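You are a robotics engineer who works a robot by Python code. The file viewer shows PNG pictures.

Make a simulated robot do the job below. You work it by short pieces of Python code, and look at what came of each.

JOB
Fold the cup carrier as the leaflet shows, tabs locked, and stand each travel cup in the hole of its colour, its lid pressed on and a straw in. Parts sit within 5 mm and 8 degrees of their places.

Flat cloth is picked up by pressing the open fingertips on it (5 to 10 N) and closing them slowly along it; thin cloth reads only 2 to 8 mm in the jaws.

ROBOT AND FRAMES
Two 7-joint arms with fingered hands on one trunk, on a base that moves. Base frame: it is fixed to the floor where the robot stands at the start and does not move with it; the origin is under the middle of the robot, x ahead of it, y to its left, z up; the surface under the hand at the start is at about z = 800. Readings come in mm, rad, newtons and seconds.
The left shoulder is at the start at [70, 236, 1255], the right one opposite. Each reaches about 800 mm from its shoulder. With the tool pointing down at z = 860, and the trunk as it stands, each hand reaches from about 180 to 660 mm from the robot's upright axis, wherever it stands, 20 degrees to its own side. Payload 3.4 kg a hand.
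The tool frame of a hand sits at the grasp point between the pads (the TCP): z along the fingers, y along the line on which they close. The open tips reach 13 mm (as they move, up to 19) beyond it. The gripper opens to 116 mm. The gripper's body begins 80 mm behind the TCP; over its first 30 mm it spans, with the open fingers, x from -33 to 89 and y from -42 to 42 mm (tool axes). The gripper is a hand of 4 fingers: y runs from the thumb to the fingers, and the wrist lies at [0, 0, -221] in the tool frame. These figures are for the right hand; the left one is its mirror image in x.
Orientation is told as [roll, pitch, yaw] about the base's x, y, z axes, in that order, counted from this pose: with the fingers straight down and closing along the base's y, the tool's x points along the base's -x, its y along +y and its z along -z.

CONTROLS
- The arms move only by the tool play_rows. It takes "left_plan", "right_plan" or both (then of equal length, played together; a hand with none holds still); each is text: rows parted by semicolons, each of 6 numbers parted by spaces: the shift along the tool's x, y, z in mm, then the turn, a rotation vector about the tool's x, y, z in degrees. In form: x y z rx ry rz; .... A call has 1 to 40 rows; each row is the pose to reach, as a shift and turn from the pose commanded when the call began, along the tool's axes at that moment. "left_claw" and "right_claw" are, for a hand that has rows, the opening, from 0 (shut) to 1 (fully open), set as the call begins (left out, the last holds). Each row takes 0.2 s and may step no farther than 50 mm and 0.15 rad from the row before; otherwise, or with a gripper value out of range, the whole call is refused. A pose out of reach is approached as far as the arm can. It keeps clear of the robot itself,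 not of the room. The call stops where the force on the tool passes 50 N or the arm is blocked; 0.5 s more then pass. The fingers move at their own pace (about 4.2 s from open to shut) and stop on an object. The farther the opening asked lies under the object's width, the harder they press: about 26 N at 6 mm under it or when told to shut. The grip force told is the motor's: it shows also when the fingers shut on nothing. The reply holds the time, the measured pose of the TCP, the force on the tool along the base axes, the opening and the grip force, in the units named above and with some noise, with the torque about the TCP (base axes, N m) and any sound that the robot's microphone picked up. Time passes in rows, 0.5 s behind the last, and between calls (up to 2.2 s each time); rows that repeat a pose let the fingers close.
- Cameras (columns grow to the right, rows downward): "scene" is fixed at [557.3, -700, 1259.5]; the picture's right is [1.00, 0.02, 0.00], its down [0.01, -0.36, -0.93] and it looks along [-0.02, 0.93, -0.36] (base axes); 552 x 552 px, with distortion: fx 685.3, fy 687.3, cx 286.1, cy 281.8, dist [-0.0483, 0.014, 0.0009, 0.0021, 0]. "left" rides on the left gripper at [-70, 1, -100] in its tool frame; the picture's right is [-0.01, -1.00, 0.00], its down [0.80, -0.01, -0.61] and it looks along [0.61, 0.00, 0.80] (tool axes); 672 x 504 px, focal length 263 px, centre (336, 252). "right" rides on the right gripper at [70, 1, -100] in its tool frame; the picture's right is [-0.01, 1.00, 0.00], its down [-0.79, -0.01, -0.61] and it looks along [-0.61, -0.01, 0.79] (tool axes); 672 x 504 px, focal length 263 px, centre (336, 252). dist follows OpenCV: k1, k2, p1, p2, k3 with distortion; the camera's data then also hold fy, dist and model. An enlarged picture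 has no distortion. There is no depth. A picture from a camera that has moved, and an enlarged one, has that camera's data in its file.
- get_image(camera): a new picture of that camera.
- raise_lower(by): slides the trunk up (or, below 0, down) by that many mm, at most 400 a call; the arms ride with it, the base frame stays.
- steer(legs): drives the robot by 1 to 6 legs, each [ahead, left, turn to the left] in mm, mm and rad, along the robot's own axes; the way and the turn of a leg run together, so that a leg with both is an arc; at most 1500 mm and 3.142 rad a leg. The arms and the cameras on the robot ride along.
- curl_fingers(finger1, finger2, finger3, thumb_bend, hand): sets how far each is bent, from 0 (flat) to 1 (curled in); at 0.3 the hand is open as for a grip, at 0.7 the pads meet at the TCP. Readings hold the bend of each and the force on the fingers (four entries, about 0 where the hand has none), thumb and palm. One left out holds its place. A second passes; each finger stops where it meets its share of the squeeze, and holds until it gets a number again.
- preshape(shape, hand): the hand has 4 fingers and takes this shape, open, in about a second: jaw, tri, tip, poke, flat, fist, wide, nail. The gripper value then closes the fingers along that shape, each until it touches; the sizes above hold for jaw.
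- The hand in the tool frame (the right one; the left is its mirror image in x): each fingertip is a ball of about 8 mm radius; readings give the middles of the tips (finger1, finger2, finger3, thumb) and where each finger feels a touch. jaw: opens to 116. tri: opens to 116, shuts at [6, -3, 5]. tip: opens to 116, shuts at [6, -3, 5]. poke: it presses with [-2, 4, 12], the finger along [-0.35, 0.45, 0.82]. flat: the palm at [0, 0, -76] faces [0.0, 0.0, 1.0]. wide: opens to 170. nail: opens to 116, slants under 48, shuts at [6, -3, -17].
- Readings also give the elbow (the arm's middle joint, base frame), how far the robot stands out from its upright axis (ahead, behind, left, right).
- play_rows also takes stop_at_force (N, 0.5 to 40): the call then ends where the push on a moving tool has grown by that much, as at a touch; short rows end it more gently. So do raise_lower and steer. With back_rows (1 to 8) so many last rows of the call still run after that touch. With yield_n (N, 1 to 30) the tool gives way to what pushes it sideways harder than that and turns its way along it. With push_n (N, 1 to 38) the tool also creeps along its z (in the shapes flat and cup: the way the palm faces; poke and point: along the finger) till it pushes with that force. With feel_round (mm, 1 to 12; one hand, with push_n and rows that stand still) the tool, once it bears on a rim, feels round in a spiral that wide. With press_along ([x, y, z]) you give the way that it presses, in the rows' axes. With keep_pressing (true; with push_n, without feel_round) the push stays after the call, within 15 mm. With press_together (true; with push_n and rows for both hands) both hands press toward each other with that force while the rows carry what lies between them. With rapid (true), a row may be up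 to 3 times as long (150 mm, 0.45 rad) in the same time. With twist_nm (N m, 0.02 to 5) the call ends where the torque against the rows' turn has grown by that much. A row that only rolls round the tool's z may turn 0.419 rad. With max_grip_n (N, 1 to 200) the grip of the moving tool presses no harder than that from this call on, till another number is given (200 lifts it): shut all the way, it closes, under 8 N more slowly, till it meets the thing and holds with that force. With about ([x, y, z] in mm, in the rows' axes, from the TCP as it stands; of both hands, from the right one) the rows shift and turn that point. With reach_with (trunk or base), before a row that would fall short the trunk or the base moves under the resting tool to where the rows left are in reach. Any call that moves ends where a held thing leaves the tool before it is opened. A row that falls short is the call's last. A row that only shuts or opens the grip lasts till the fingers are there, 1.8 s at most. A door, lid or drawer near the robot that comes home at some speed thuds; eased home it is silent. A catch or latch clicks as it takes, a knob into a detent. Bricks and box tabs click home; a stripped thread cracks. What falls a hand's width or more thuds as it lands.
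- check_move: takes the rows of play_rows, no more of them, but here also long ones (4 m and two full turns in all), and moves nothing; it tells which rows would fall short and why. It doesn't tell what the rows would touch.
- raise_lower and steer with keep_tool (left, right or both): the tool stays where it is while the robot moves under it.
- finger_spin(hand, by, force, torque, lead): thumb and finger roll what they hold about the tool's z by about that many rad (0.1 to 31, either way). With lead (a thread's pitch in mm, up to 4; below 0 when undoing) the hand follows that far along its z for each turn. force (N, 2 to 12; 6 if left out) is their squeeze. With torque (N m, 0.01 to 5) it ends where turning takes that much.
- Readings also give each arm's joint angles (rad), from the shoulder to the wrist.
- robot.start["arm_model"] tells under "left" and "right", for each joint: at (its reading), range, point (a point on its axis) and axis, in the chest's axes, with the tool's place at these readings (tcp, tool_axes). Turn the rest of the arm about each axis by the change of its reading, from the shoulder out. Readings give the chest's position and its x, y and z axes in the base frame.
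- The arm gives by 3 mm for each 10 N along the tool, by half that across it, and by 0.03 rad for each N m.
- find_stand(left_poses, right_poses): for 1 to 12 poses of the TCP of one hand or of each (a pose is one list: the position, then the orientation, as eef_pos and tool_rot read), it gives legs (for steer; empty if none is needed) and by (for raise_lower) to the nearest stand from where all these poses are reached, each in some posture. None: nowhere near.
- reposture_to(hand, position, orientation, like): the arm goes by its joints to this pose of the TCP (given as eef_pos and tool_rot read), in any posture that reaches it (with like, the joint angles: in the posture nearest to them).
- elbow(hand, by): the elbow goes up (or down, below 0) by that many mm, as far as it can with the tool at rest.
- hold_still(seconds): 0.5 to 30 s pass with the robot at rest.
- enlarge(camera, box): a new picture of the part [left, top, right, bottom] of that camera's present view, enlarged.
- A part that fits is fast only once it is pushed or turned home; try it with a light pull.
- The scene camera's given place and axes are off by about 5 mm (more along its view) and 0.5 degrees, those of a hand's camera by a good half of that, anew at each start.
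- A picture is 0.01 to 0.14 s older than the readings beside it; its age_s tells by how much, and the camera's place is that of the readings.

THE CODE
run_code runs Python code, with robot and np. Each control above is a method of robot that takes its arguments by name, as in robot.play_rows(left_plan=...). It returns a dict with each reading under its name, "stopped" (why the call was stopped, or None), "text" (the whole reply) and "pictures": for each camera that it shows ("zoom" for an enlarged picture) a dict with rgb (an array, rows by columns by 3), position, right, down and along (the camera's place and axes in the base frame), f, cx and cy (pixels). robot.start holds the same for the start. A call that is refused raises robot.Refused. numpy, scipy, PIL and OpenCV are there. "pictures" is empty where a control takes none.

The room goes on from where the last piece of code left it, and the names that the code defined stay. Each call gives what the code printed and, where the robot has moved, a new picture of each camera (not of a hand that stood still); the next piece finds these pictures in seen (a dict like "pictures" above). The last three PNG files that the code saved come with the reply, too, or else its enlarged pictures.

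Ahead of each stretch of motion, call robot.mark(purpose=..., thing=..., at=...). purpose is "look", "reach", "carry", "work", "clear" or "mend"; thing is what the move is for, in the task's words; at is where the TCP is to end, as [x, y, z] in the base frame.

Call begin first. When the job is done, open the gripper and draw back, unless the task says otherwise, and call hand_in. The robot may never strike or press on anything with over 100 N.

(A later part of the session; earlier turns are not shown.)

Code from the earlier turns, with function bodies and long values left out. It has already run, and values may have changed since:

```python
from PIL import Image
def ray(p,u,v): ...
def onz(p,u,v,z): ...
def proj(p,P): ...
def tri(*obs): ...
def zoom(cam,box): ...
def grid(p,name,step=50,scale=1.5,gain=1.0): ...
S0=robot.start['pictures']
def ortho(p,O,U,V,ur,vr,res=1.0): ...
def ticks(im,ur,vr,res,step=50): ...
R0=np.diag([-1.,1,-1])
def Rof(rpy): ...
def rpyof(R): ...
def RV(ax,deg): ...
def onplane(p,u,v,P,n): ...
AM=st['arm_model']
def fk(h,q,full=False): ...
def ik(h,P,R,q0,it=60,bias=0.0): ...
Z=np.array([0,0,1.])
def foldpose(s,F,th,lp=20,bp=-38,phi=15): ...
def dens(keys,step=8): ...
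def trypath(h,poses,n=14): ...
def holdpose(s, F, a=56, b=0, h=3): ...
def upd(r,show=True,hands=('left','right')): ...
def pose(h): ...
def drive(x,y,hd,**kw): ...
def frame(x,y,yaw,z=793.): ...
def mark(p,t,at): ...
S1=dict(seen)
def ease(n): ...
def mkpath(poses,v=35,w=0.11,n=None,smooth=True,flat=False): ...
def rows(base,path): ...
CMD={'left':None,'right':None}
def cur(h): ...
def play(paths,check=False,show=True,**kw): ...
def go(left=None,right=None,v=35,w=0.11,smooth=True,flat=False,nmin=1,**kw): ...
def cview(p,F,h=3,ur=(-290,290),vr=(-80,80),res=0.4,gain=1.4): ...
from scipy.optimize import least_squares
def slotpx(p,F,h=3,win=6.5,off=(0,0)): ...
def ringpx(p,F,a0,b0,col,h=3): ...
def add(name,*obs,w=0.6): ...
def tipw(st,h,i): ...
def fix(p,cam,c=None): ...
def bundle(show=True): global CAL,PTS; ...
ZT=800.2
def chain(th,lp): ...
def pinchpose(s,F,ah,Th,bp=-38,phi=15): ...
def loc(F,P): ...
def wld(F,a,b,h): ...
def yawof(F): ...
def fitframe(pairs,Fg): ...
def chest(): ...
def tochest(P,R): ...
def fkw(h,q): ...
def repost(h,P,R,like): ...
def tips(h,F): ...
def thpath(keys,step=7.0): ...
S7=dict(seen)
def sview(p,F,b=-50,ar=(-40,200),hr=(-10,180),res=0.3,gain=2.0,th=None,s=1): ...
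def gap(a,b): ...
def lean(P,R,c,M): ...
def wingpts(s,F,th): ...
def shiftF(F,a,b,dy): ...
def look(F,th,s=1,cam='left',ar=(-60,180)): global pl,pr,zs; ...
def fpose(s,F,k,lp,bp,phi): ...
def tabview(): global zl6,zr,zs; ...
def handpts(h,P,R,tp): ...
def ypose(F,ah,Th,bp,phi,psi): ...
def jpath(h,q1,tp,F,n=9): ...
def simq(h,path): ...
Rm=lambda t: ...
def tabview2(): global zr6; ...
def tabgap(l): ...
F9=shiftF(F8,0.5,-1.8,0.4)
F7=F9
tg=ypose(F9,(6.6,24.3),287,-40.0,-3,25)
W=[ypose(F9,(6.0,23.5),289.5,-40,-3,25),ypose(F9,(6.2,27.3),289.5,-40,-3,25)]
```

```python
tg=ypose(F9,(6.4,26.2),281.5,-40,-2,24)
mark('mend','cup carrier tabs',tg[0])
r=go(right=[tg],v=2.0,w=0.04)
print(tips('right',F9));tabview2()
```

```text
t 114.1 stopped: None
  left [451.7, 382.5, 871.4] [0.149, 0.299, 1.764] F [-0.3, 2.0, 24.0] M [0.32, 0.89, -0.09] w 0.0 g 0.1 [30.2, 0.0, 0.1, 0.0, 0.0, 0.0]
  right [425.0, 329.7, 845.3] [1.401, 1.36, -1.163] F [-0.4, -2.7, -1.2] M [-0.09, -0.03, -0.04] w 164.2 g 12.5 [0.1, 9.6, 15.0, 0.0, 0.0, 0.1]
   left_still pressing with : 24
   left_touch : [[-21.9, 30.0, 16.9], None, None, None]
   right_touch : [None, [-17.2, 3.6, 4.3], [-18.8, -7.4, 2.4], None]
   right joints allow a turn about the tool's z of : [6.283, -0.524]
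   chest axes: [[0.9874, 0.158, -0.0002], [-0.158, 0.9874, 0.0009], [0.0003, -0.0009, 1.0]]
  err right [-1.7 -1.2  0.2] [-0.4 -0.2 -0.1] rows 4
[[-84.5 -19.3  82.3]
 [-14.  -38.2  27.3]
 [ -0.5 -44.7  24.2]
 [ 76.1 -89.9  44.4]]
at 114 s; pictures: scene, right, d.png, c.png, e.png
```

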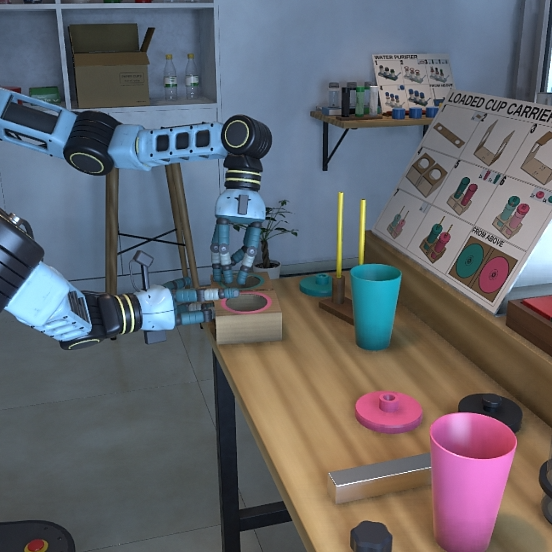

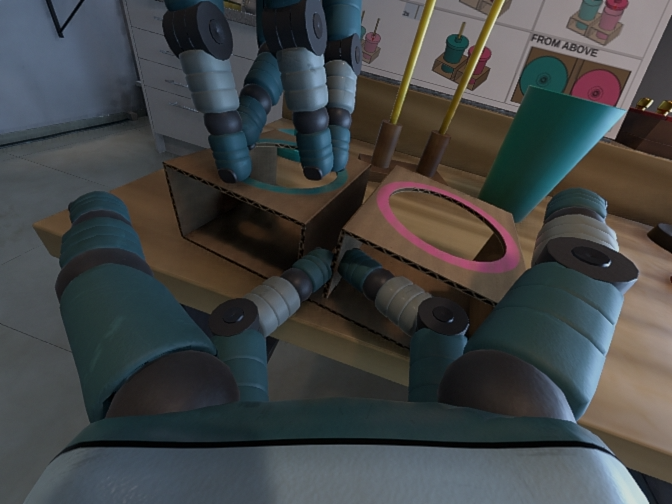

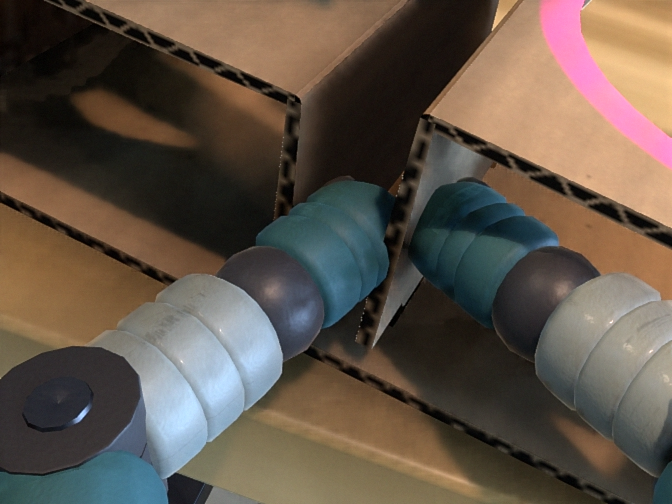

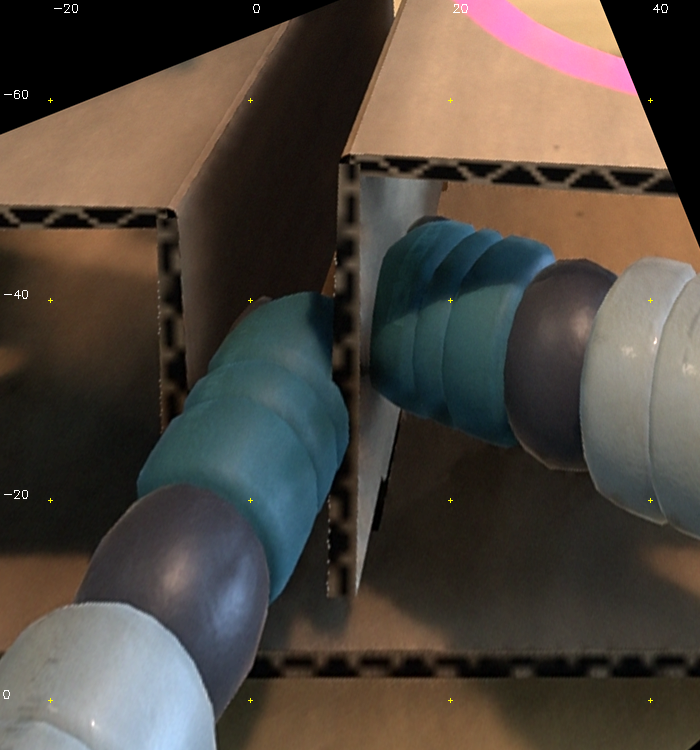

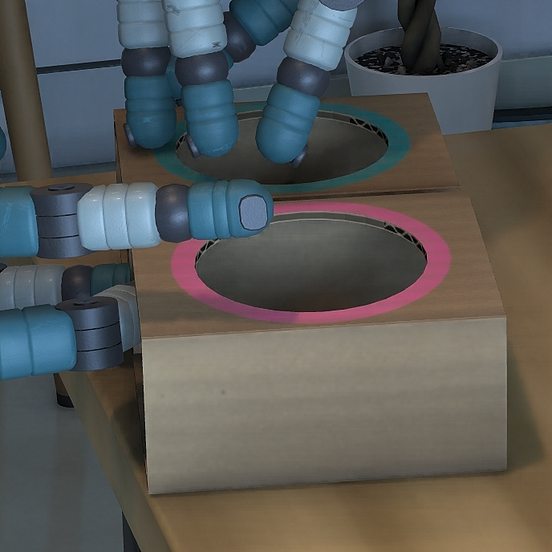

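```python
tg=ypose(F9,(6.2,26.0),270.5,-40,-2,24)
mark('mend','cup carrier tabs',tg[0])
r=go(right=[tg],v=2.0,w=0.05)
print(tips('right',F9));tabview2()
```

```text
t 115.6 stopped: None
  left [451.7, 382.5, 871.2] [0.149, 0.299, 1.765] F [-0.1, 2.2, 25.6] M [0.29, 0.97, -0.06] w 0.0 g 0.1 [30.4, 0.1, 0.1, 0.1, 0.0, 0.1]
  right [428.2, 326.7, 844.9] [0.54, 1.534, -2.02] F [1.5, -3.1, -1.9] M [-0.06, -0.1, -0.03] w 164.2 g 12.6 [0.1, 9.0, 15.3, 0.0, 0.1, 0.0]
   left_still pressing with : 24
   left_touch : [[-22.1, 29.6, 16.6], None, None, None]
   right_touch : [None, [-18.0, 1.6, 5.1], [-19.4, -7.4, 2.3], None]
   right joints allow a turn about the tool's z of : [6.283, -0.698]
   chest axes: [[0.9874, 0.158, -0.0003], [-0.158, 0.9874, 0.0008], [0.0004, -0.0008, 1.0]]
  err right [-0.5 -1.4 -0.4] [-0.4 -0.5 -0. ] rows 4
[[-93.  -14.4  65.6]
 [-14.2 -36.9  25. ]
 [ -0.4 -43.5  24.9]
 [ 71.2 -86.8  61.3]]
at 116 s; pictures: scene, right, d.png, c.png, e.png
```

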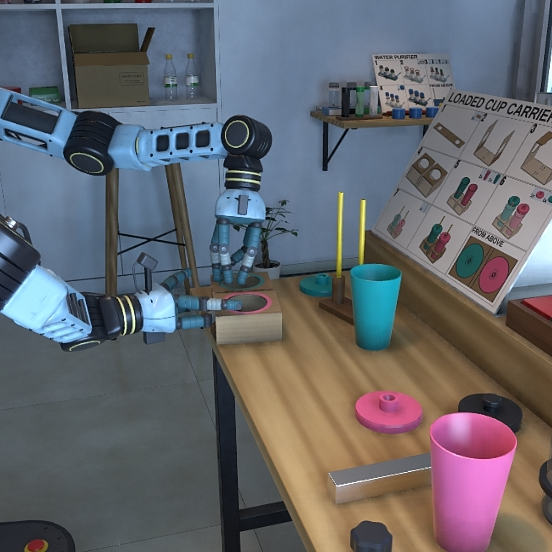

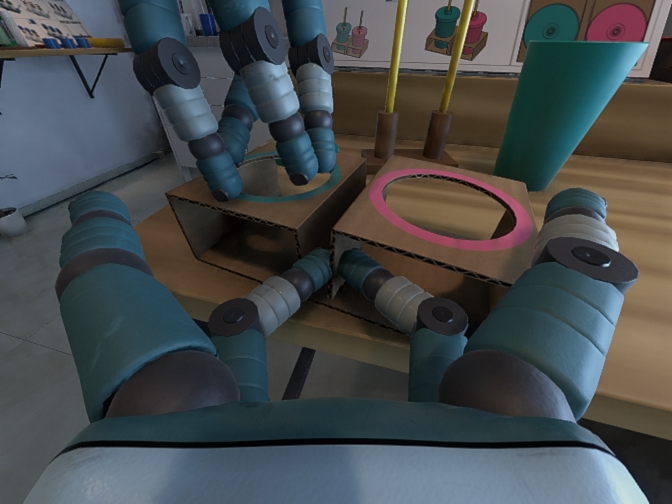

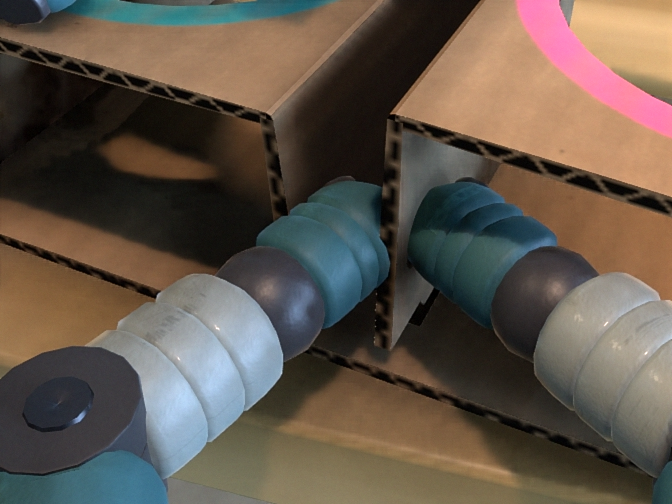

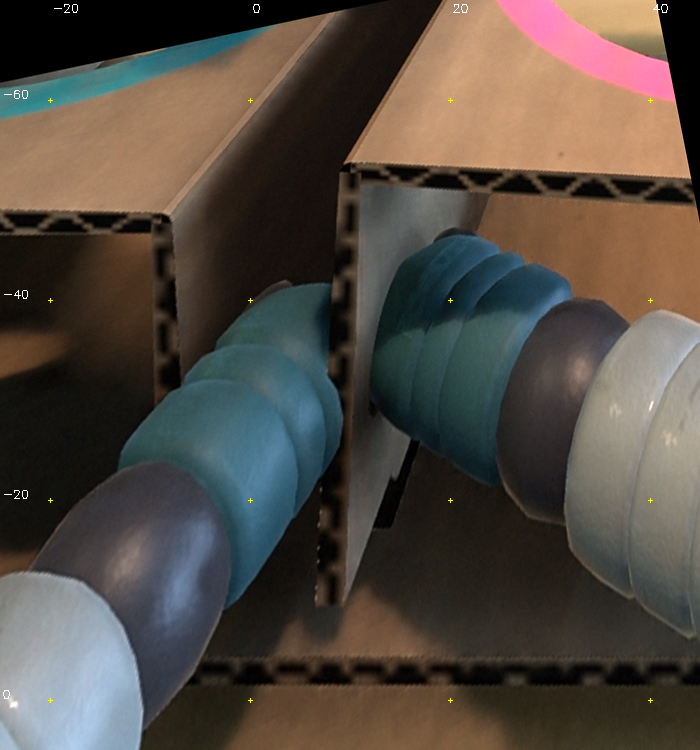

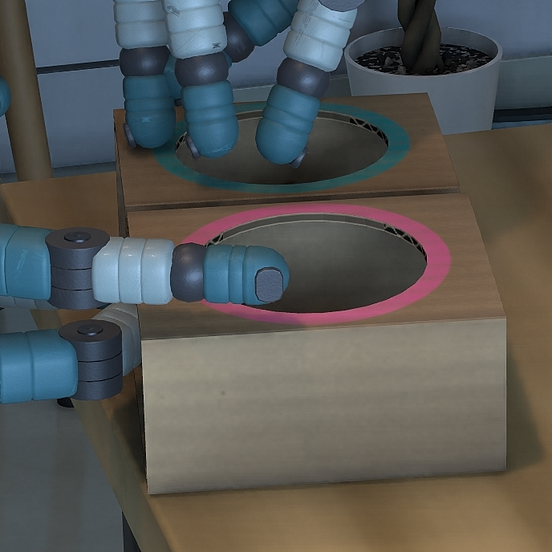

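```python
p=fix(zr6,'right');e1=loc(F9,onz(p,385,369,ZT+2.6));print('edge',e1,'slot inner corner',loc(F9,onz(p,420,325,ZT+2.6)),'flap inner face',loc(F9,onplane(p,391,348,wld(F9,0,e1[1],0),F9[2])))
W=[ypose(F9,(5.8,23.0),269.5,-40,-2,24),ypose(F9,(5.8,17.5),271,-40,-2,24)]
mark('work','cup carrier tabs',W[-1][0])
r=go(right=W,v=1.2,w=0.03,flat=True,stop_at_force=14)
print(tips('right',F9));tabview2()
```

```text
edge [ -7.7 -48.5   2.6] slot inner corner [ -9.2 -37.4   2.6] flap inner face [ -8.8 -48.5   8.2]
t 117.8 stopped: None
  left [451.8, 382.2, 870.8] [0.148, 0.299, 1.764] F [0.2, 2.5, 24.0] M [0.3, 0.88, -0.1] w 0.0 g 0.1 [30.8, 0.0, 0.0, 0.0, 0.1, 0.1]
  right [427.2, 327.0, 839.9] [0.686, 1.532, -1.872] F [-0.2, -4.9, 7.9] M [-0.01, -0.05, -0.01] w 164.2 g 18.0 [0.0, 10.0, 25.3, 0.1, 0.1, 0.0]
   left_still pressing with : 24
   left_touch : [[-21.6, 29.7, 17.5], None, None, None]
   right_touch : [None, [-17.7, 2.7, 5.0], [-18.6, -8.1, 2.3], None]
   right joints allow a turn about the tool's z of : [6.283, -0.698]
   heard : click, click
   heard: click, click
  err right [-1.3 -1.6  3.1] [-0.2 -0.5  0.1] rows 8
[[-92.4 -15.3  61.1]
 [-13.8 -37.8  20.1]
 [ -0.  -44.4  20.2]
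 [ 71.6 -87.9  55.7]]
at 118 s; pictures: scene, right, d.png, c.png, e.png
```

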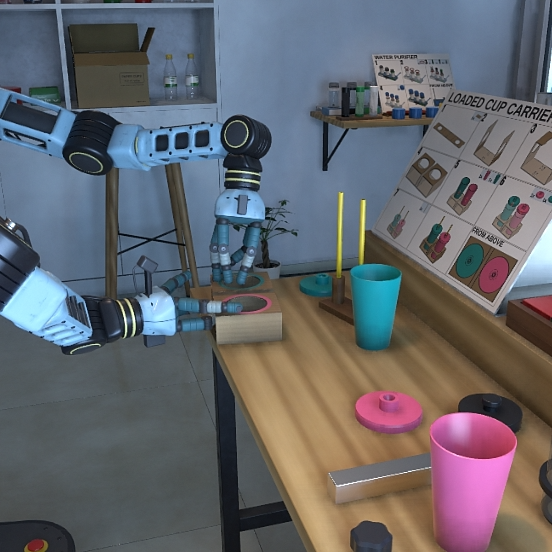

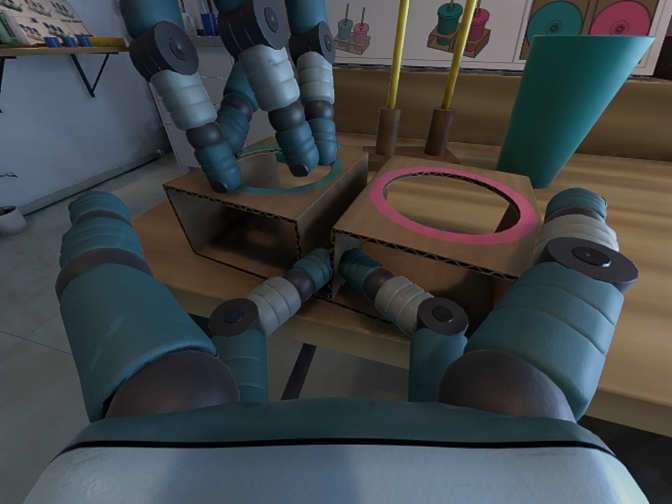

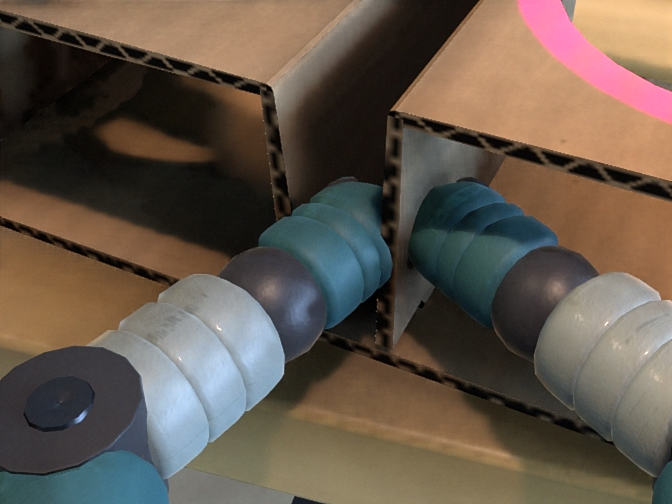

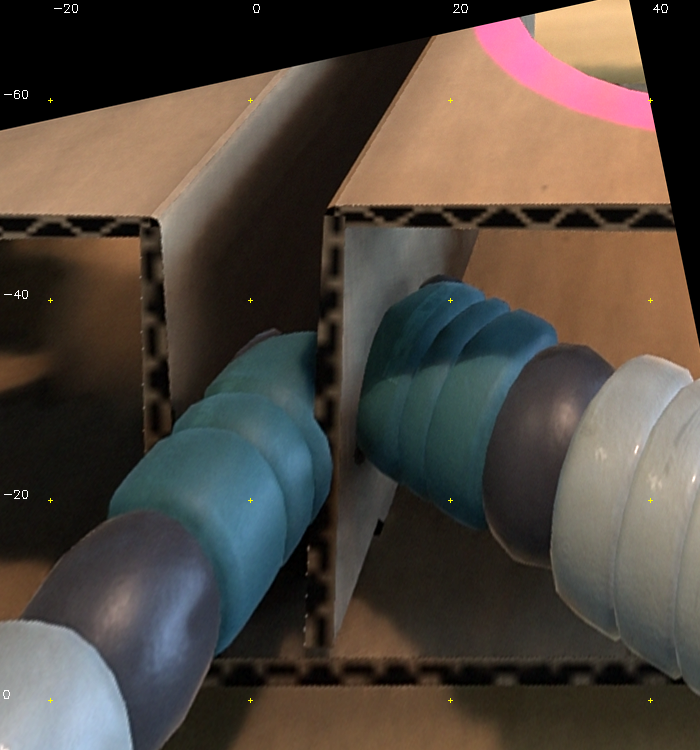

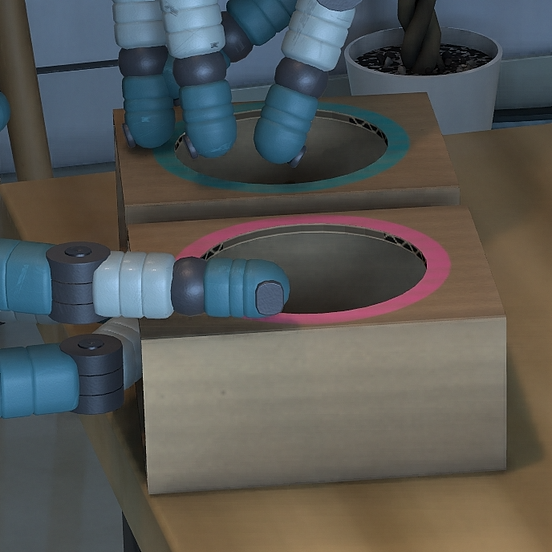

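```python
tg=ypose(F9,(6.6,14.8),273,-40,-2,24)
mark('work','cup carrier tabs',tg[0])
r=go(right=[tg],v=1.0,w=0.03,flat=True)
zr6=zoom('right',[226,195,406,345]);Image.fromarray(sview(fix(zr6,'right'),F7,ar=(-45,25),hr=(-5,70),res=0.1)).save('b.png')
tg=ypose(F9,(7.5,18.3),273,-40,-2,24)
mark('clear','cup carrier',tg[0])
r=go(right=[tg],v=2.0,flat=True)
r=upd(robot.curl_fingers(hand='right',finger2=0.62,finger3=0.70))
print(tips('right',F9))
zr6=zoom('right',[226,195,406,345]);Image.fromarray(sview(fix(zr6,'right'),F7,ar=(-45,25),hr=(-5,70),res=0.1)).save('c.png')
```

```text
t 119.1 stopped: None
  left [451.8, 382.3, 871.0] [0.147, 0.303, 1.762] F [1.4, 2.0, 23.7] M [0.31, 0.85, -0.07] w 0.0 g 0.1 [30.1, 0.1, 0.0, 0.1, 0.0, 0.0]
  right [425.1, 327.9, 839.2] [1.183, 1.511, -1.376] F [-0.9, -2.2, 11.6] M [0.03, 0.0, 0.03] w 164.2 g 16.7 [0.0, 9.3, 24.8, 0.0, 0.0, 0.0]
   left_still pressing with : 24
   left_touch : [[-22.5, 29.4, 16.7], None, None, None]
   right_touch : [None, [-18.4, 2.0, 4.8], [-18.7, -8.3, 2.8], None]
   right joints allow a turn about the tool's z of : [5.934, -0.698]
   chest axes: [[0.9874, 0.158, 0.0014], [-0.158, 0.9874, 0.0008], [-0.0012, -0.001, 1.0]]
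  err right [-3.2 -0.5  5.1] [ 0.2 -0.7  0.1] rows 3
t 120.1 stopped: None
  left [452.2, 382.4, 870.7] [0.148, 0.303, 1.764] F [0.8, 1.2, 23.5] M [0.29, 0.89, -0.04] w 0.0 g 0.2 [30.8, 0.0, 0.0, 0.0, 0.1, 0.1]
  right [425.5, 327.5, 839.3] [1.119, 1.511, -1.441] F [-1.3, -1.1, 5.4] M [-0.01, -0.07, 0.03] w 164.2 g 14.5 [0.0, 8.0, 21.4, 0.1, 0.0, 0.0]
   left_still pressing with : 24
   left_touch : [[-21.4, 30.0, 15.8], None, None, None]
   right_touch : [None, [-17.7, 2.7, 4.3], [-19.8, -7.8, 2.0], None]
   right joints allow a turn about the tool's z of : [6.283, -0.698]
   chest axes: [[0.9874, 0.158, 0.0007], [-0.158, 0.9874, 0.0006], [-0.0006, -0.0007, 1.0]]
  err right [-2.9  0.   1.7] [ 0.2 -0.5  0. ] rows 2
t 121.6 stopped: None
  left [452.7, 382.0, 871.0] [0.147, 0.303, 1.764] F [1.9, 2.0, 27.6] M [0.31, 0.98, -0.1] w 0.0 g 0.1 [29.8, 0.0, 0.1, 0.0, 0.0, 0.0]
  right [425.0, 327.5, 839.2] [1.092, 1.508, -1.464] F [0.3, -0.6, 5.3] M [0.01, 0.0, 0.07] w 164.2 g 10.4 [0.0, 0.0, 21.0, 0.0, 0.1, 0.1]
   left_mean force : [1.62, 1.73, 23.97]
   left_still pressing with : 24
   left_touch : [[-23.0, 31.4, 19.3], None, None, None]
   right_mean force : [-1.08, -1.08, 5.08]
   right_touch : [None, None, [-18.5, -10.1, 2.0], None]
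   chest axes: [[0.9874, 0.158, 0.0005], [-0.158, 0.9874, 0.0006], [-0.0004, -0.0006, 1.0]]
[[-90.8 -17.5  63.1]
 [-25.4 -35.   21.4]
 [  0.2 -46.9  20. ]
 [ 72.8 -90.4  52.2]]
at 122 s; pictures: scene, right, b.png, c.png
```

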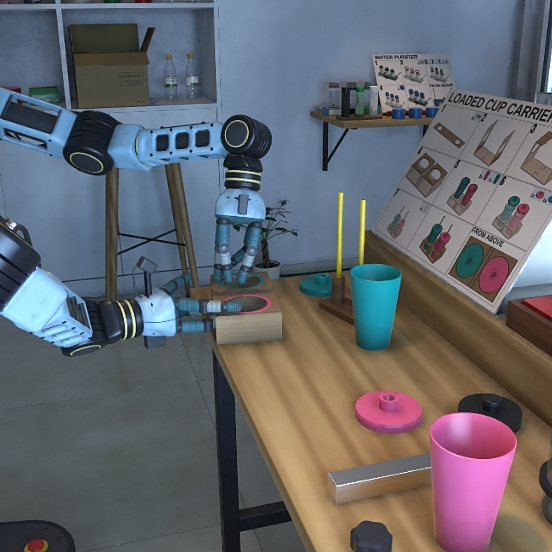

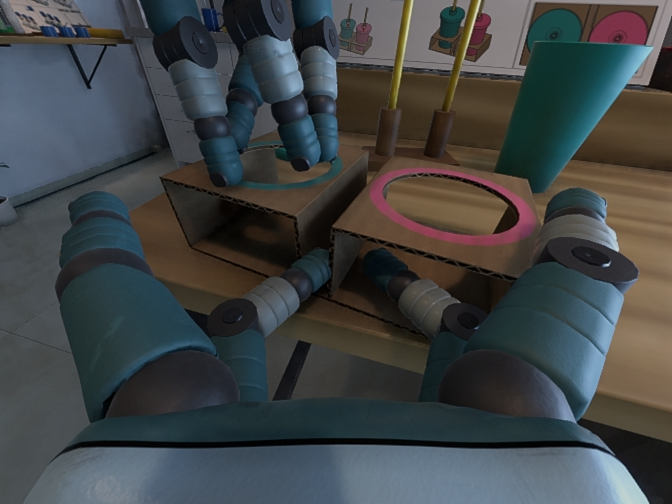

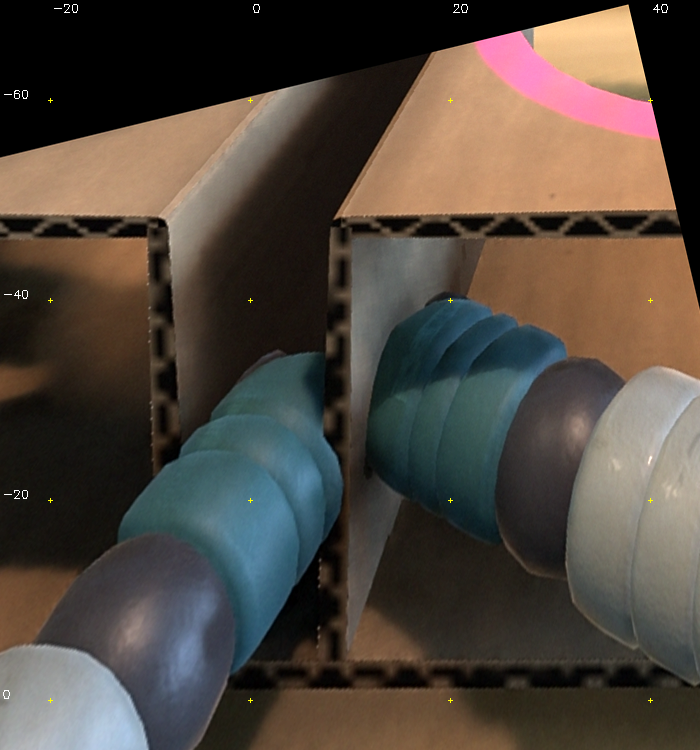

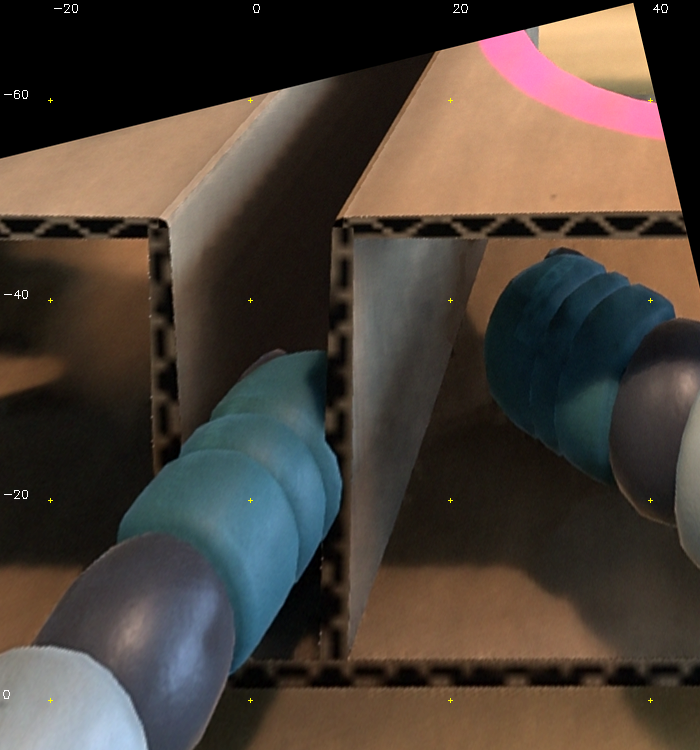

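```python
tg=ypose(F9,(7.5,19.0),274,-53,-2,24)
mark('clear','cup carrier',tg[0])
r=go(right=[tg],v=2.2,flat=True)
print(tips('right',F9),tips('left',F9));tabview2()
```

```text
t 123.5 stopped: None
  left [451.8, 380.8, 872.1] [0.15, 0.304, 1.765] F [0.1, 0.8, 23.4] M [0.24, 0.89, -0.05] w 0.0 g 0.1 [29.3, 0.1, 0.1, 0.0, 0.1, 0.0]
  right [414.7, 326.0, 839.0] [1.164, 1.494, -1.4] F [-0.9, 0.6, -0.6] M [-0.01, -0.03, -0.04] w 164.2 g 0.0 [0.1, 0.0, 0.0, 0.1, 0.0, 0.1]
   left_still pressing with : 24
   left_touch : [[-21.8, 30.7, 15.7], None, None, None]
   right joints allow a turn about the tool's z of : [6.283, -0.698]
   chest axes: [[0.9874, 0.158, -0.0002], [-0.158, 0.9874, 0.0004], [0.0002, -0.0003, 1.0]]
  err right [-0.7  0.4  0.8] [ 0.1 -0.2 -0.2] rows 6
[[ -90.5  -28.7   64.2]
 [ -24.4  -44.5   21.2]
 [   1.2  -55.1   19.3]
 [  73.5 -100.3   50.7]] [[ 55.8 -41.2  57.9]
 [ 20.  -21.7  66.5]
 [ 19.3  -2.   63.6]
 [ 60.4 -30.1  70.9]]
at 124 s; pictures: scene, right, d.png, c.png, e.png
```

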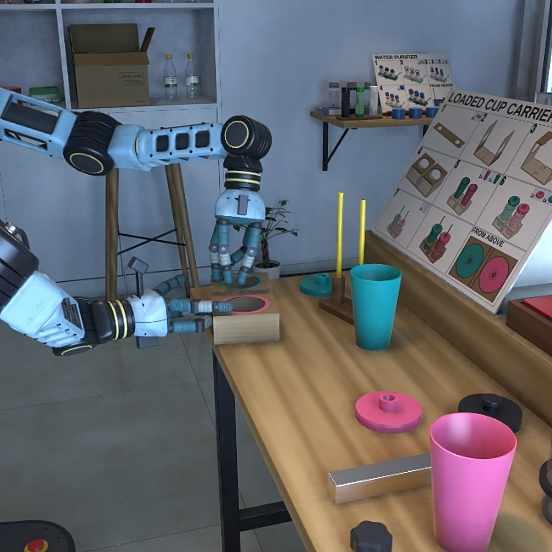

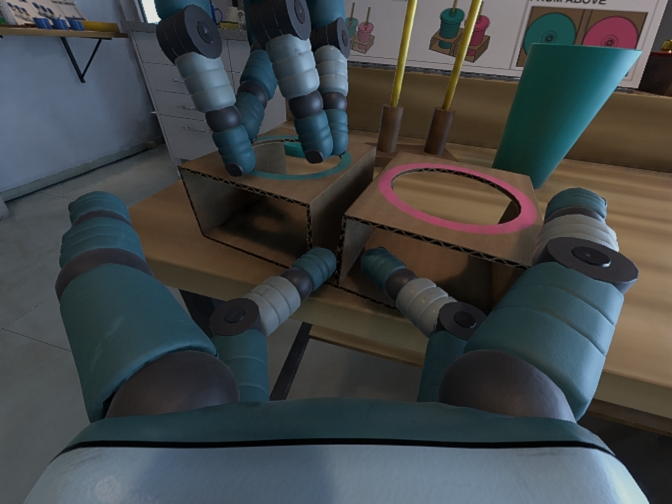

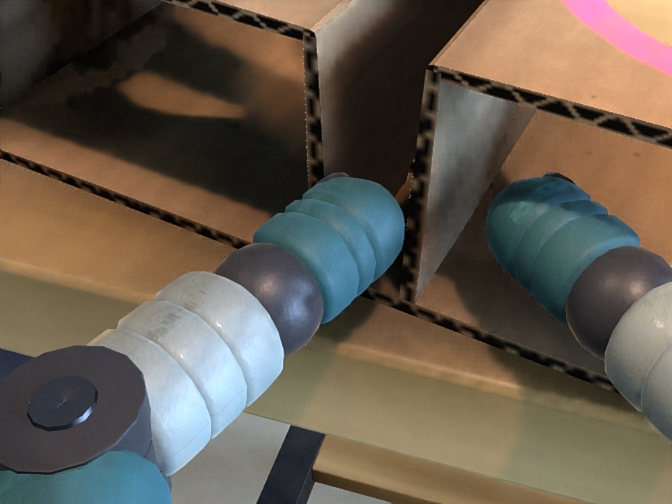

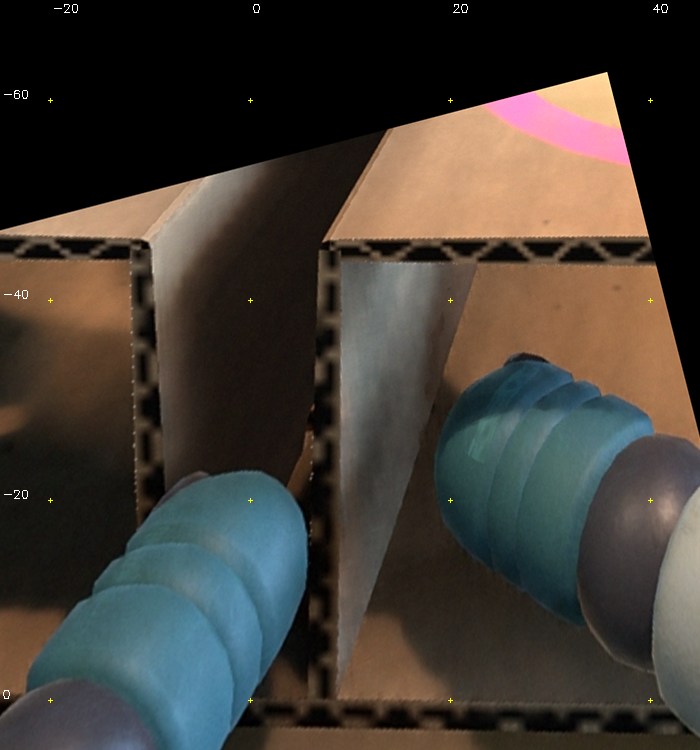

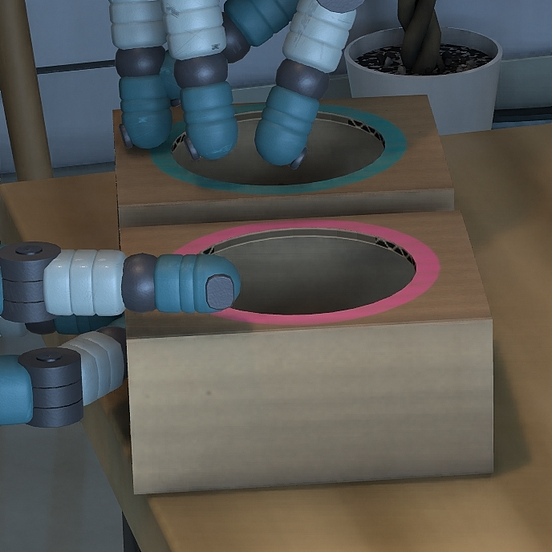

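```python
Pl_,Rl_=pose('left');CMD['left']=None
up=(Pl_+Z*75,Rl_)
tg=ypose(F9,(8.2,20.5),274,-27,-2,24)
pl_=mkpath([cur('left'),up],n=6)+[up]*6
pr_=[cur('right')]*3+mkpath([cur('right'),tg],n=9)
mark('work','cup carrier',tg[0])
r=play({'left':pl_,'right':pr_});CMD['left']=None
print(tips('right',F9))
P,R=cur('right');Pb=P-F9[2]*75+Z*25
mark('clear','cup carrier',Pb)
r=go(right=[(P-F9[2]*32+Z*1.5,R),(Pb,R)],v=14)
zc2=zoom('scene',[330,255,430,355]);zp2=zoom('scene',[400,405,547,552]);zk=zoom('scene',[200,255,300,355])
```

```text
t 126.5 stopped: None
  left [451.6, 382.8, 935.3] [0.13, 0.311, 1.761] F [0.2, 0.1, 0.1] M [0.0, -0.05, -0.01] w 0.0 g 0.0 [0.0, 0.0, 0.0, 0.0, 0.0, 0.1]
  right [440.0, 327.3, 839.0] [1.149, 1.494, -1.42] F [1.0, 0.1, 0.6] M [-0.02, 0.0, 0.0] w 164.2 g 0.1 [0.0, 0.0, 0.0, 0.0, 0.1, 0.1]
   left joints allow a turn about the tool's z of : [0.524, -5.585]
   right joints allow a turn about the tool's z of : [6.283, -0.698]
   chest axes: [[0.9874, 0.158, -0.0032], [-0.158, 0.9874, 0.0004], [0.0032, 0.0002, 1.0]]
  err left [ -0.2   2.  -11.8] [-0.2 -1.1  0.1] rows 12
  err right [-1.2 -1.9 -0.7] [ 0.1 -0.2 -0.5] rows 12
[[-93.5  -3.9  64.2]
 [-26.7 -18.7  21.1]
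 [ -1.8 -30.3  19.2]
 [ 70.9 -74.7  50.7]]
t 128.2 stopped: None
  left [451.1, 382.5, 935.7] [0.13, 0.311, 1.761] F [-0.3, 0.2, 0.1] M [0.0, 0.01, 0.0] w 0.0 g 0.1 [0.0, 0.0, 0.0, 0.0, 0.1, 0.0]
  right [365.1, 316.0, 864.6] [1.123, 1.492, -1.444] F [-0.3, -0.6, -0.4] M [0.01, 0.0, 0.02] w 164.2 g 0.1 [0.0, 0.1, 0.0, 0.0, 0.0, 0.0]
   right joints allow a turn about the tool's z of : [6.283, -0.524]
   chest axes: [[0.9874, 0.158, -0.003], [-0.158, 0.9874, 0.0004], [0.003, 0.0, 1.0]]
  err right [-2.1 -0.9 -0.1] [-0.  -0.1 -0.4] rows 6
at 128 s; pictures: scene, right, left, 217_zoom.png, 218_zoom.png, 219_zoom.png
```

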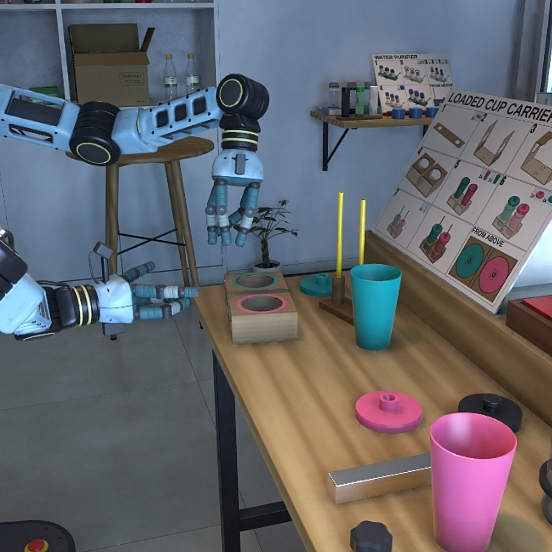

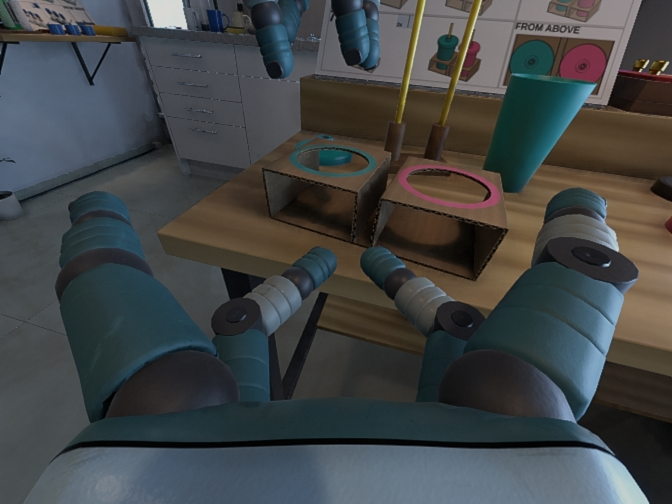

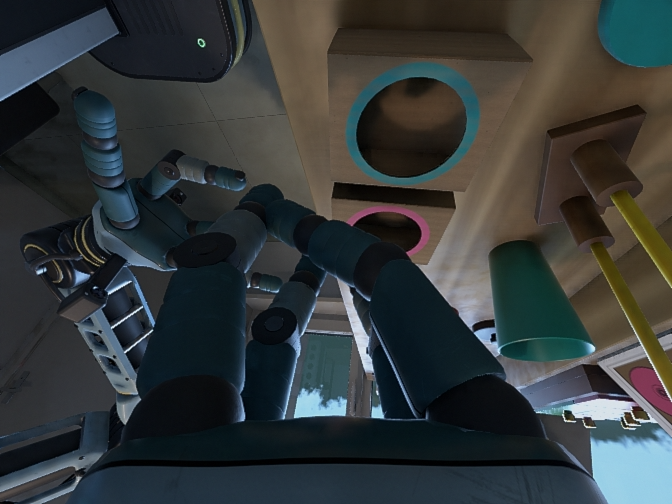

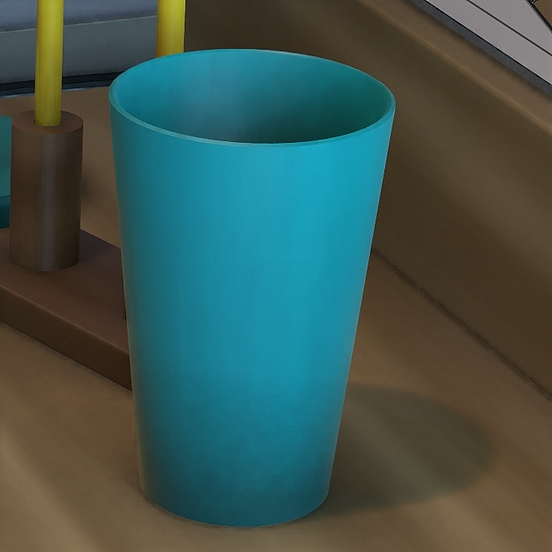

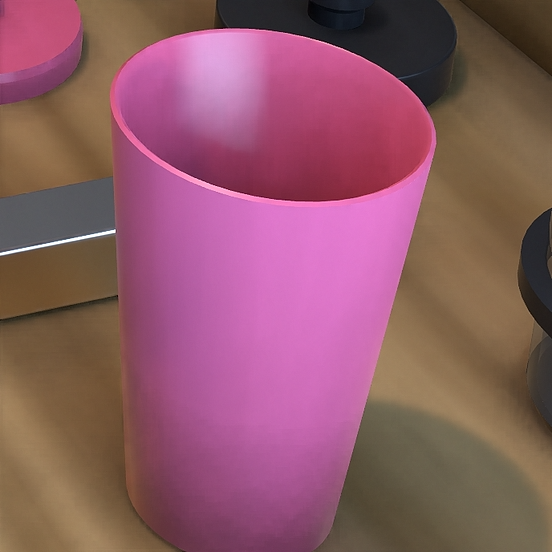

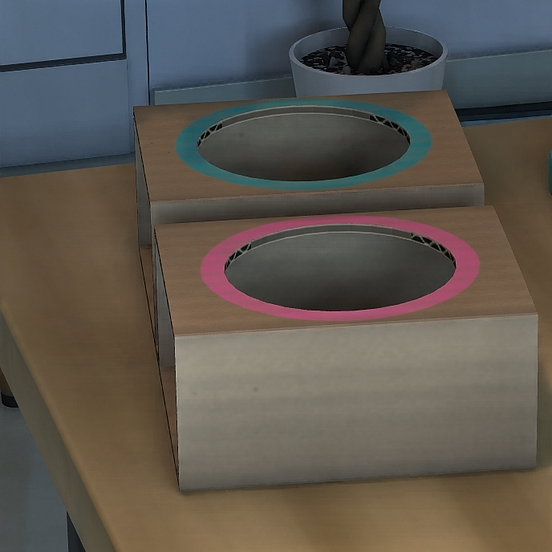

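```python
S10=dict(seen)
def circ(p,pts,z):
    X=np.array([onz(p,u,v,z)[:2] for u,v in pts])
    o=least_squares(lambda c:np.linalg.norm(X-c[:2],axis=1)-c[2],np.r_[X.mean(0),30]);return o.x,o.fun
def cupfit(p,rim,bot):
    def res(c):
        return np.r_[[np.linalg.norm(onz(p,u,v,ZT+c[2])[:2]-c[:2])-c[3] for u,v in rim],[np.linalg.norm(onz(p,u,v,ZT)[:2]-c[:2])-c[4] for u,v in bot]]
    c0=circ(p,rim,ZT+125)[0]
    o=least_squares(res,[c0[0],c0[1],125,39,27]);print(o.x,'res',np.abs(o.fun).max());return o.x
TC=cupfit(fix(zc2,'scene'),[(109,94),(396,104),(250,49),(255,146),(160,58),(345,64),(160,134),(345,136)],[(146,498),(180,518),(240,527),(290,521),(326,501)])
PC=cupfit(fix(zp2,'scene'),[(111,97),(436,135),(230,28),(320,206),(150,46),(370,64),(170,172),(400,189)],[(130,503),(150,531),(185,551),(316,551),(331,531)])
p=fix(zk,'scene')
pairs=[((-91.3,-50),onz(p,176,334,ZT+48.2)),((-91.3,50),onz(p,537,313,ZT+48.2)),((91.7,-50),onz(p,134,106,ZT+48.2)),((91.7,50),onz(p,446,91,ZT+48.2))]
FA=fitframe(pairs,F9)
for col,a0 in(('teal',49),('pink',-49)): print(col,ringpx(p,FA,a0,0,col,48.2)[1])
zr7=zoom('right',[250,110,520,310]);zl7=zoom('left',[300,20,560,270])
Image.fromarray(sview(fix(zr7,'right'),FA,ar=(-110,110),hr=(-10,70),res=0.18)).save('a.png')
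Image.fromarray(np.hstack([cview(fix(q,c),FA,h=48.2,ur=(-110,110),vr=(-70,70),res=0.4) for q,c in((zk,'scene'),(zl7,'left'),(zr7,'right'))])).save('b.png')
zpl=zoom('scene',[350,372,430,452]);ztl=zoom('scene',[292,260,342,310])
Image.fromarray(np.hstack([zpl['rgb'],ztl['rgb']])).save('c.png')
print('foot',onz(fix(S1['right'],'right'),355,92,20),'board',tri((fix(S0['scene'],'scene'),494,313),(fix(S0['right'],'right'),403,301)),tri((fix(S0['scene'],'scene'),371,231),(fix(S0['right'],'right'),634,253)))
print('board top-left',tri((fix(S0['scene'],'scene'),450,89),(fix(S7['left'],'left'),379,276)))
```

```text
[673.3 256.5 114.6  37.8  26.5] res 1.2870707966982238
[ 717.8 -165.3  114.3   37.8   26.7] res 0.6883944154737094
frame [494.53, 344.37, 9.39] res [-0.4 -1.6  0.2 -0.8 -0.1  0.4  0.3  2. ]
teal [51.6 -0.3 36.1]
pink [-48.4   0.   35.7]
foot [400.6 460.1  20. ] board (array([827.7, 174.9, 884.7]), [1.8, 1.8]) (array([699.2, 572.4, 884.5]), [1.7, 1.7])
board top-left (array([ 837.7,  616.2, 1143.5]), [0.3, 0.3])
at 128 s; pictures: a.png, b.png, c.png
```

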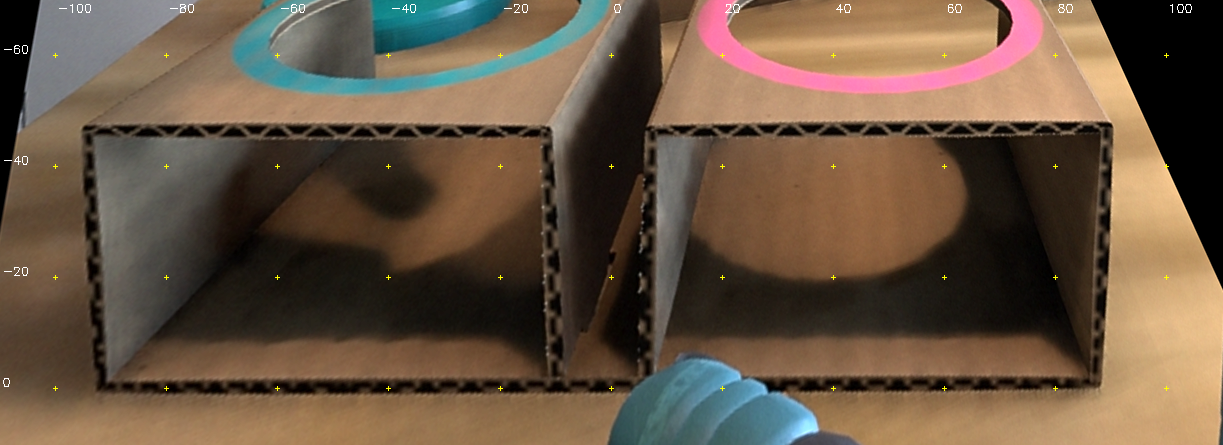

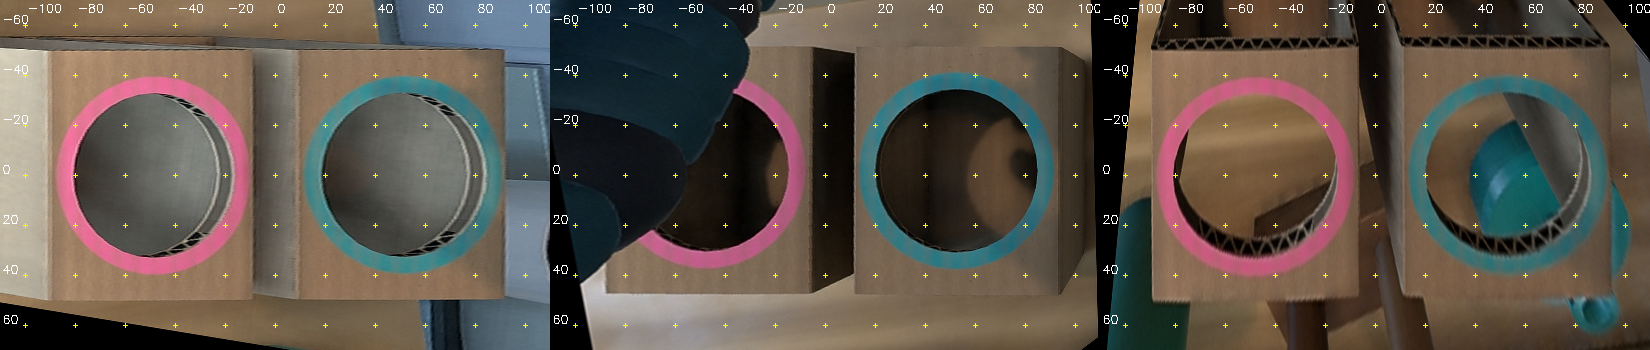

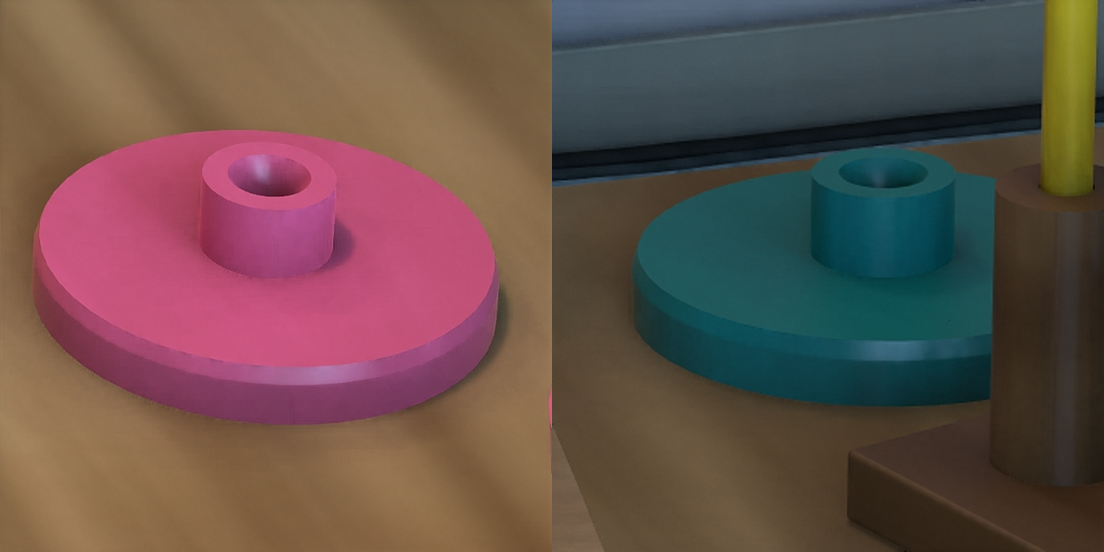

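```python
p=fix(zpl,'scene')
PL=cupfit(p,[(39,222),(496,266),(230,130),(300,367),(100,156),(420,179),(120,321),(440,341)],[(36,305),(100,372),(200,414),(300,425),(400,410),(480,360)])
print('spout',[circ(p,[(202,173),(336,180),(268,141),(270,210)],z)[0] for z in(824,826)],'hole',circ(p,[(228,173),(310,178),(268,155),(270,197)],825)[0])
p=fix(ztl,'scene');TL=cupfit(p,[(85,250),(150,197),(250,173),(150,305),(250,334),(340,341),(438,333)],[(84,325),(150,375),(250,400),(340,406),(438,399)])
HT=wld(FA,52,-0.5,0);HP=wld(FA,-48.3,-0.3,0);print(HT,HP)
def down(yaw): return RV(Z,yaw)@R0
def teststand(x,y,hd,zc_,items):
    M=RV(Z,hd);c=np.array([x,y,zc_])+M@[3.5,0,0]
    for h,n,P,yaw in items:
        rg=np.array(AM[h]['range']);q=np.array([1.2,0.4,-1.3,1.4,1.3,-1.6,-1.0])
        for k in range(8): q,e=ik(h,M.T@(np.array(P,float)-c),M.T@down(yaw),q,40,0.1)
        print(h,n,np.round(q,2).tolist(),'margin %.2f'%np.minimum(q-rg[:,0],rg[:,1]-q).min(),'%.3f'%e,'elbow',c+M@fk(h,q,True)[2][3])
items=[('left','tcup',[673,256,893],189),('left','tcup up',[673,256,1045],189),('left','thole',[*HT[:2],896],200),('left','tlid',[602,485,812],195),('left','tlid on',[*HT[:2],918],279),
('left','straw1',[628,393,985],189),('left','straw1 up',[628,393,1140],189),('left','straw in',[*HT[:2],1130],189),('left','straw2',[660,347,985],189),('left','straw2 in',[*HP[:2],1130],189),
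('right','pcup',[718,-165,893],20),('right','pcup up',[718,-165,1020],20),('right','phole',[*HP[:2],896],99),('right','plid',[673,53,812],60),('right','straw2',[660,347,985],60)]
teststand(140,150,12,1255,items)
```

```text
[-108875.  -473234.9     461.8  485050.4  485771.2] res 16.252795234904625
spout [array([673.6,  54. ,  12.1]), array([673.1,  50.6,  12. ])] hole [673.3  52.    7.4]
[-158045.7 -277425.9     461.8  318964.8  319971. ] res 8.31083894497715
[485.6 395.6 800.2] [502.1 296.7 800.2]
left tcup [1.21, -0.01, -1.43, 0.85, 1.21, -1.44, -0.76] margin 0.39 0.000 elbow [ 418.5  416.5 1163.6]
left tcup up [1.53, 0.07, -1.46, 1.03, 1.48, -1.64, -0.67] margin 0.37 0.000 elbow [ 431.1  440.7 1247.6]
left thole [1.03, 0.9, -1.42, 2.03, 1.15, -1.47, -0.3] margin 0.48 0.000 elbow [ 283.7  620.1 1159.9]
left tlid [0.97, 0.64, -1.35, 1.24, 1.16, -1.29, -0.91] margin 0.72 0.000 elbow [ 326.1  572.8 1128.8]
left tlid on [0.99, 0.9, -1.32, 2.07, 1.16, -1.55, 1.08] margin 0.45 0.000 elbow [ 280.7  620.7 1157.5]
left straw1 [1.37, 0.55, -1.44, 1.45, 1.4, -1.57, -0.74] margin 0.43 0.000 elbow [ 373.7  561.1 1210.4]
left straw1 up [1.75, 0.53, -1.51, 1.39, 1.7, -1.75, -0.74] margin 0.26 0.000 elbow [ 377.   556.1 1303.3]
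left straw in [1.72, 0.92, -1.42, 2.09, 1.79, -1.76, -0.42] margin 0.25 0.000 elbow [ 299.3  628.7 1288.7]
left straw2 [1.39, 0.34, -1.44, 1.23, 1.39, -1.57, -0.75] margin 0.43 0.000 elbow [ 404.1  512.7 1210.8]
left straw2 in [1.77, 0.58, -1.48, 1.97, 1.81, -1.69, -0.21] margin 0.32 0.000 elbow [ 367.4  566.8 1308.3]
right pcup [1.03, 1.08, -1.25, 1.33, 1.37, -1.36, -1.48] margin 0.65 0.000 elbow [ 438.3 -264.  1184.7]
right pcup up [1.3, 1.17, -1.26, 1.45, 1.46, -1.62, -1.45] margin 0.38 0.000 elbow [ 434.9 -277.5 1228.5]
right phole [1.22, 0.07, -1.64, 1.51, 1.23, -1.46, -1.62] margin 0.47 0.000 elbow [ 508.7   -5.2 1159.7]
right plid [1.0, 0.65, -1.43, 1.36, 1.17, -1.28, -1.67] margin 0.73 0.000 elbow [ 484.4 -165.4 1131.8]
right straw2 [1.45, -0.38, -1.49, 0.32, 1.41, -1.51, -1.67] margin 0.02 0.097 elbow [ 468.3  107.6 1228.7]
at 128 s; pictures: none, as the robot has not moved
```

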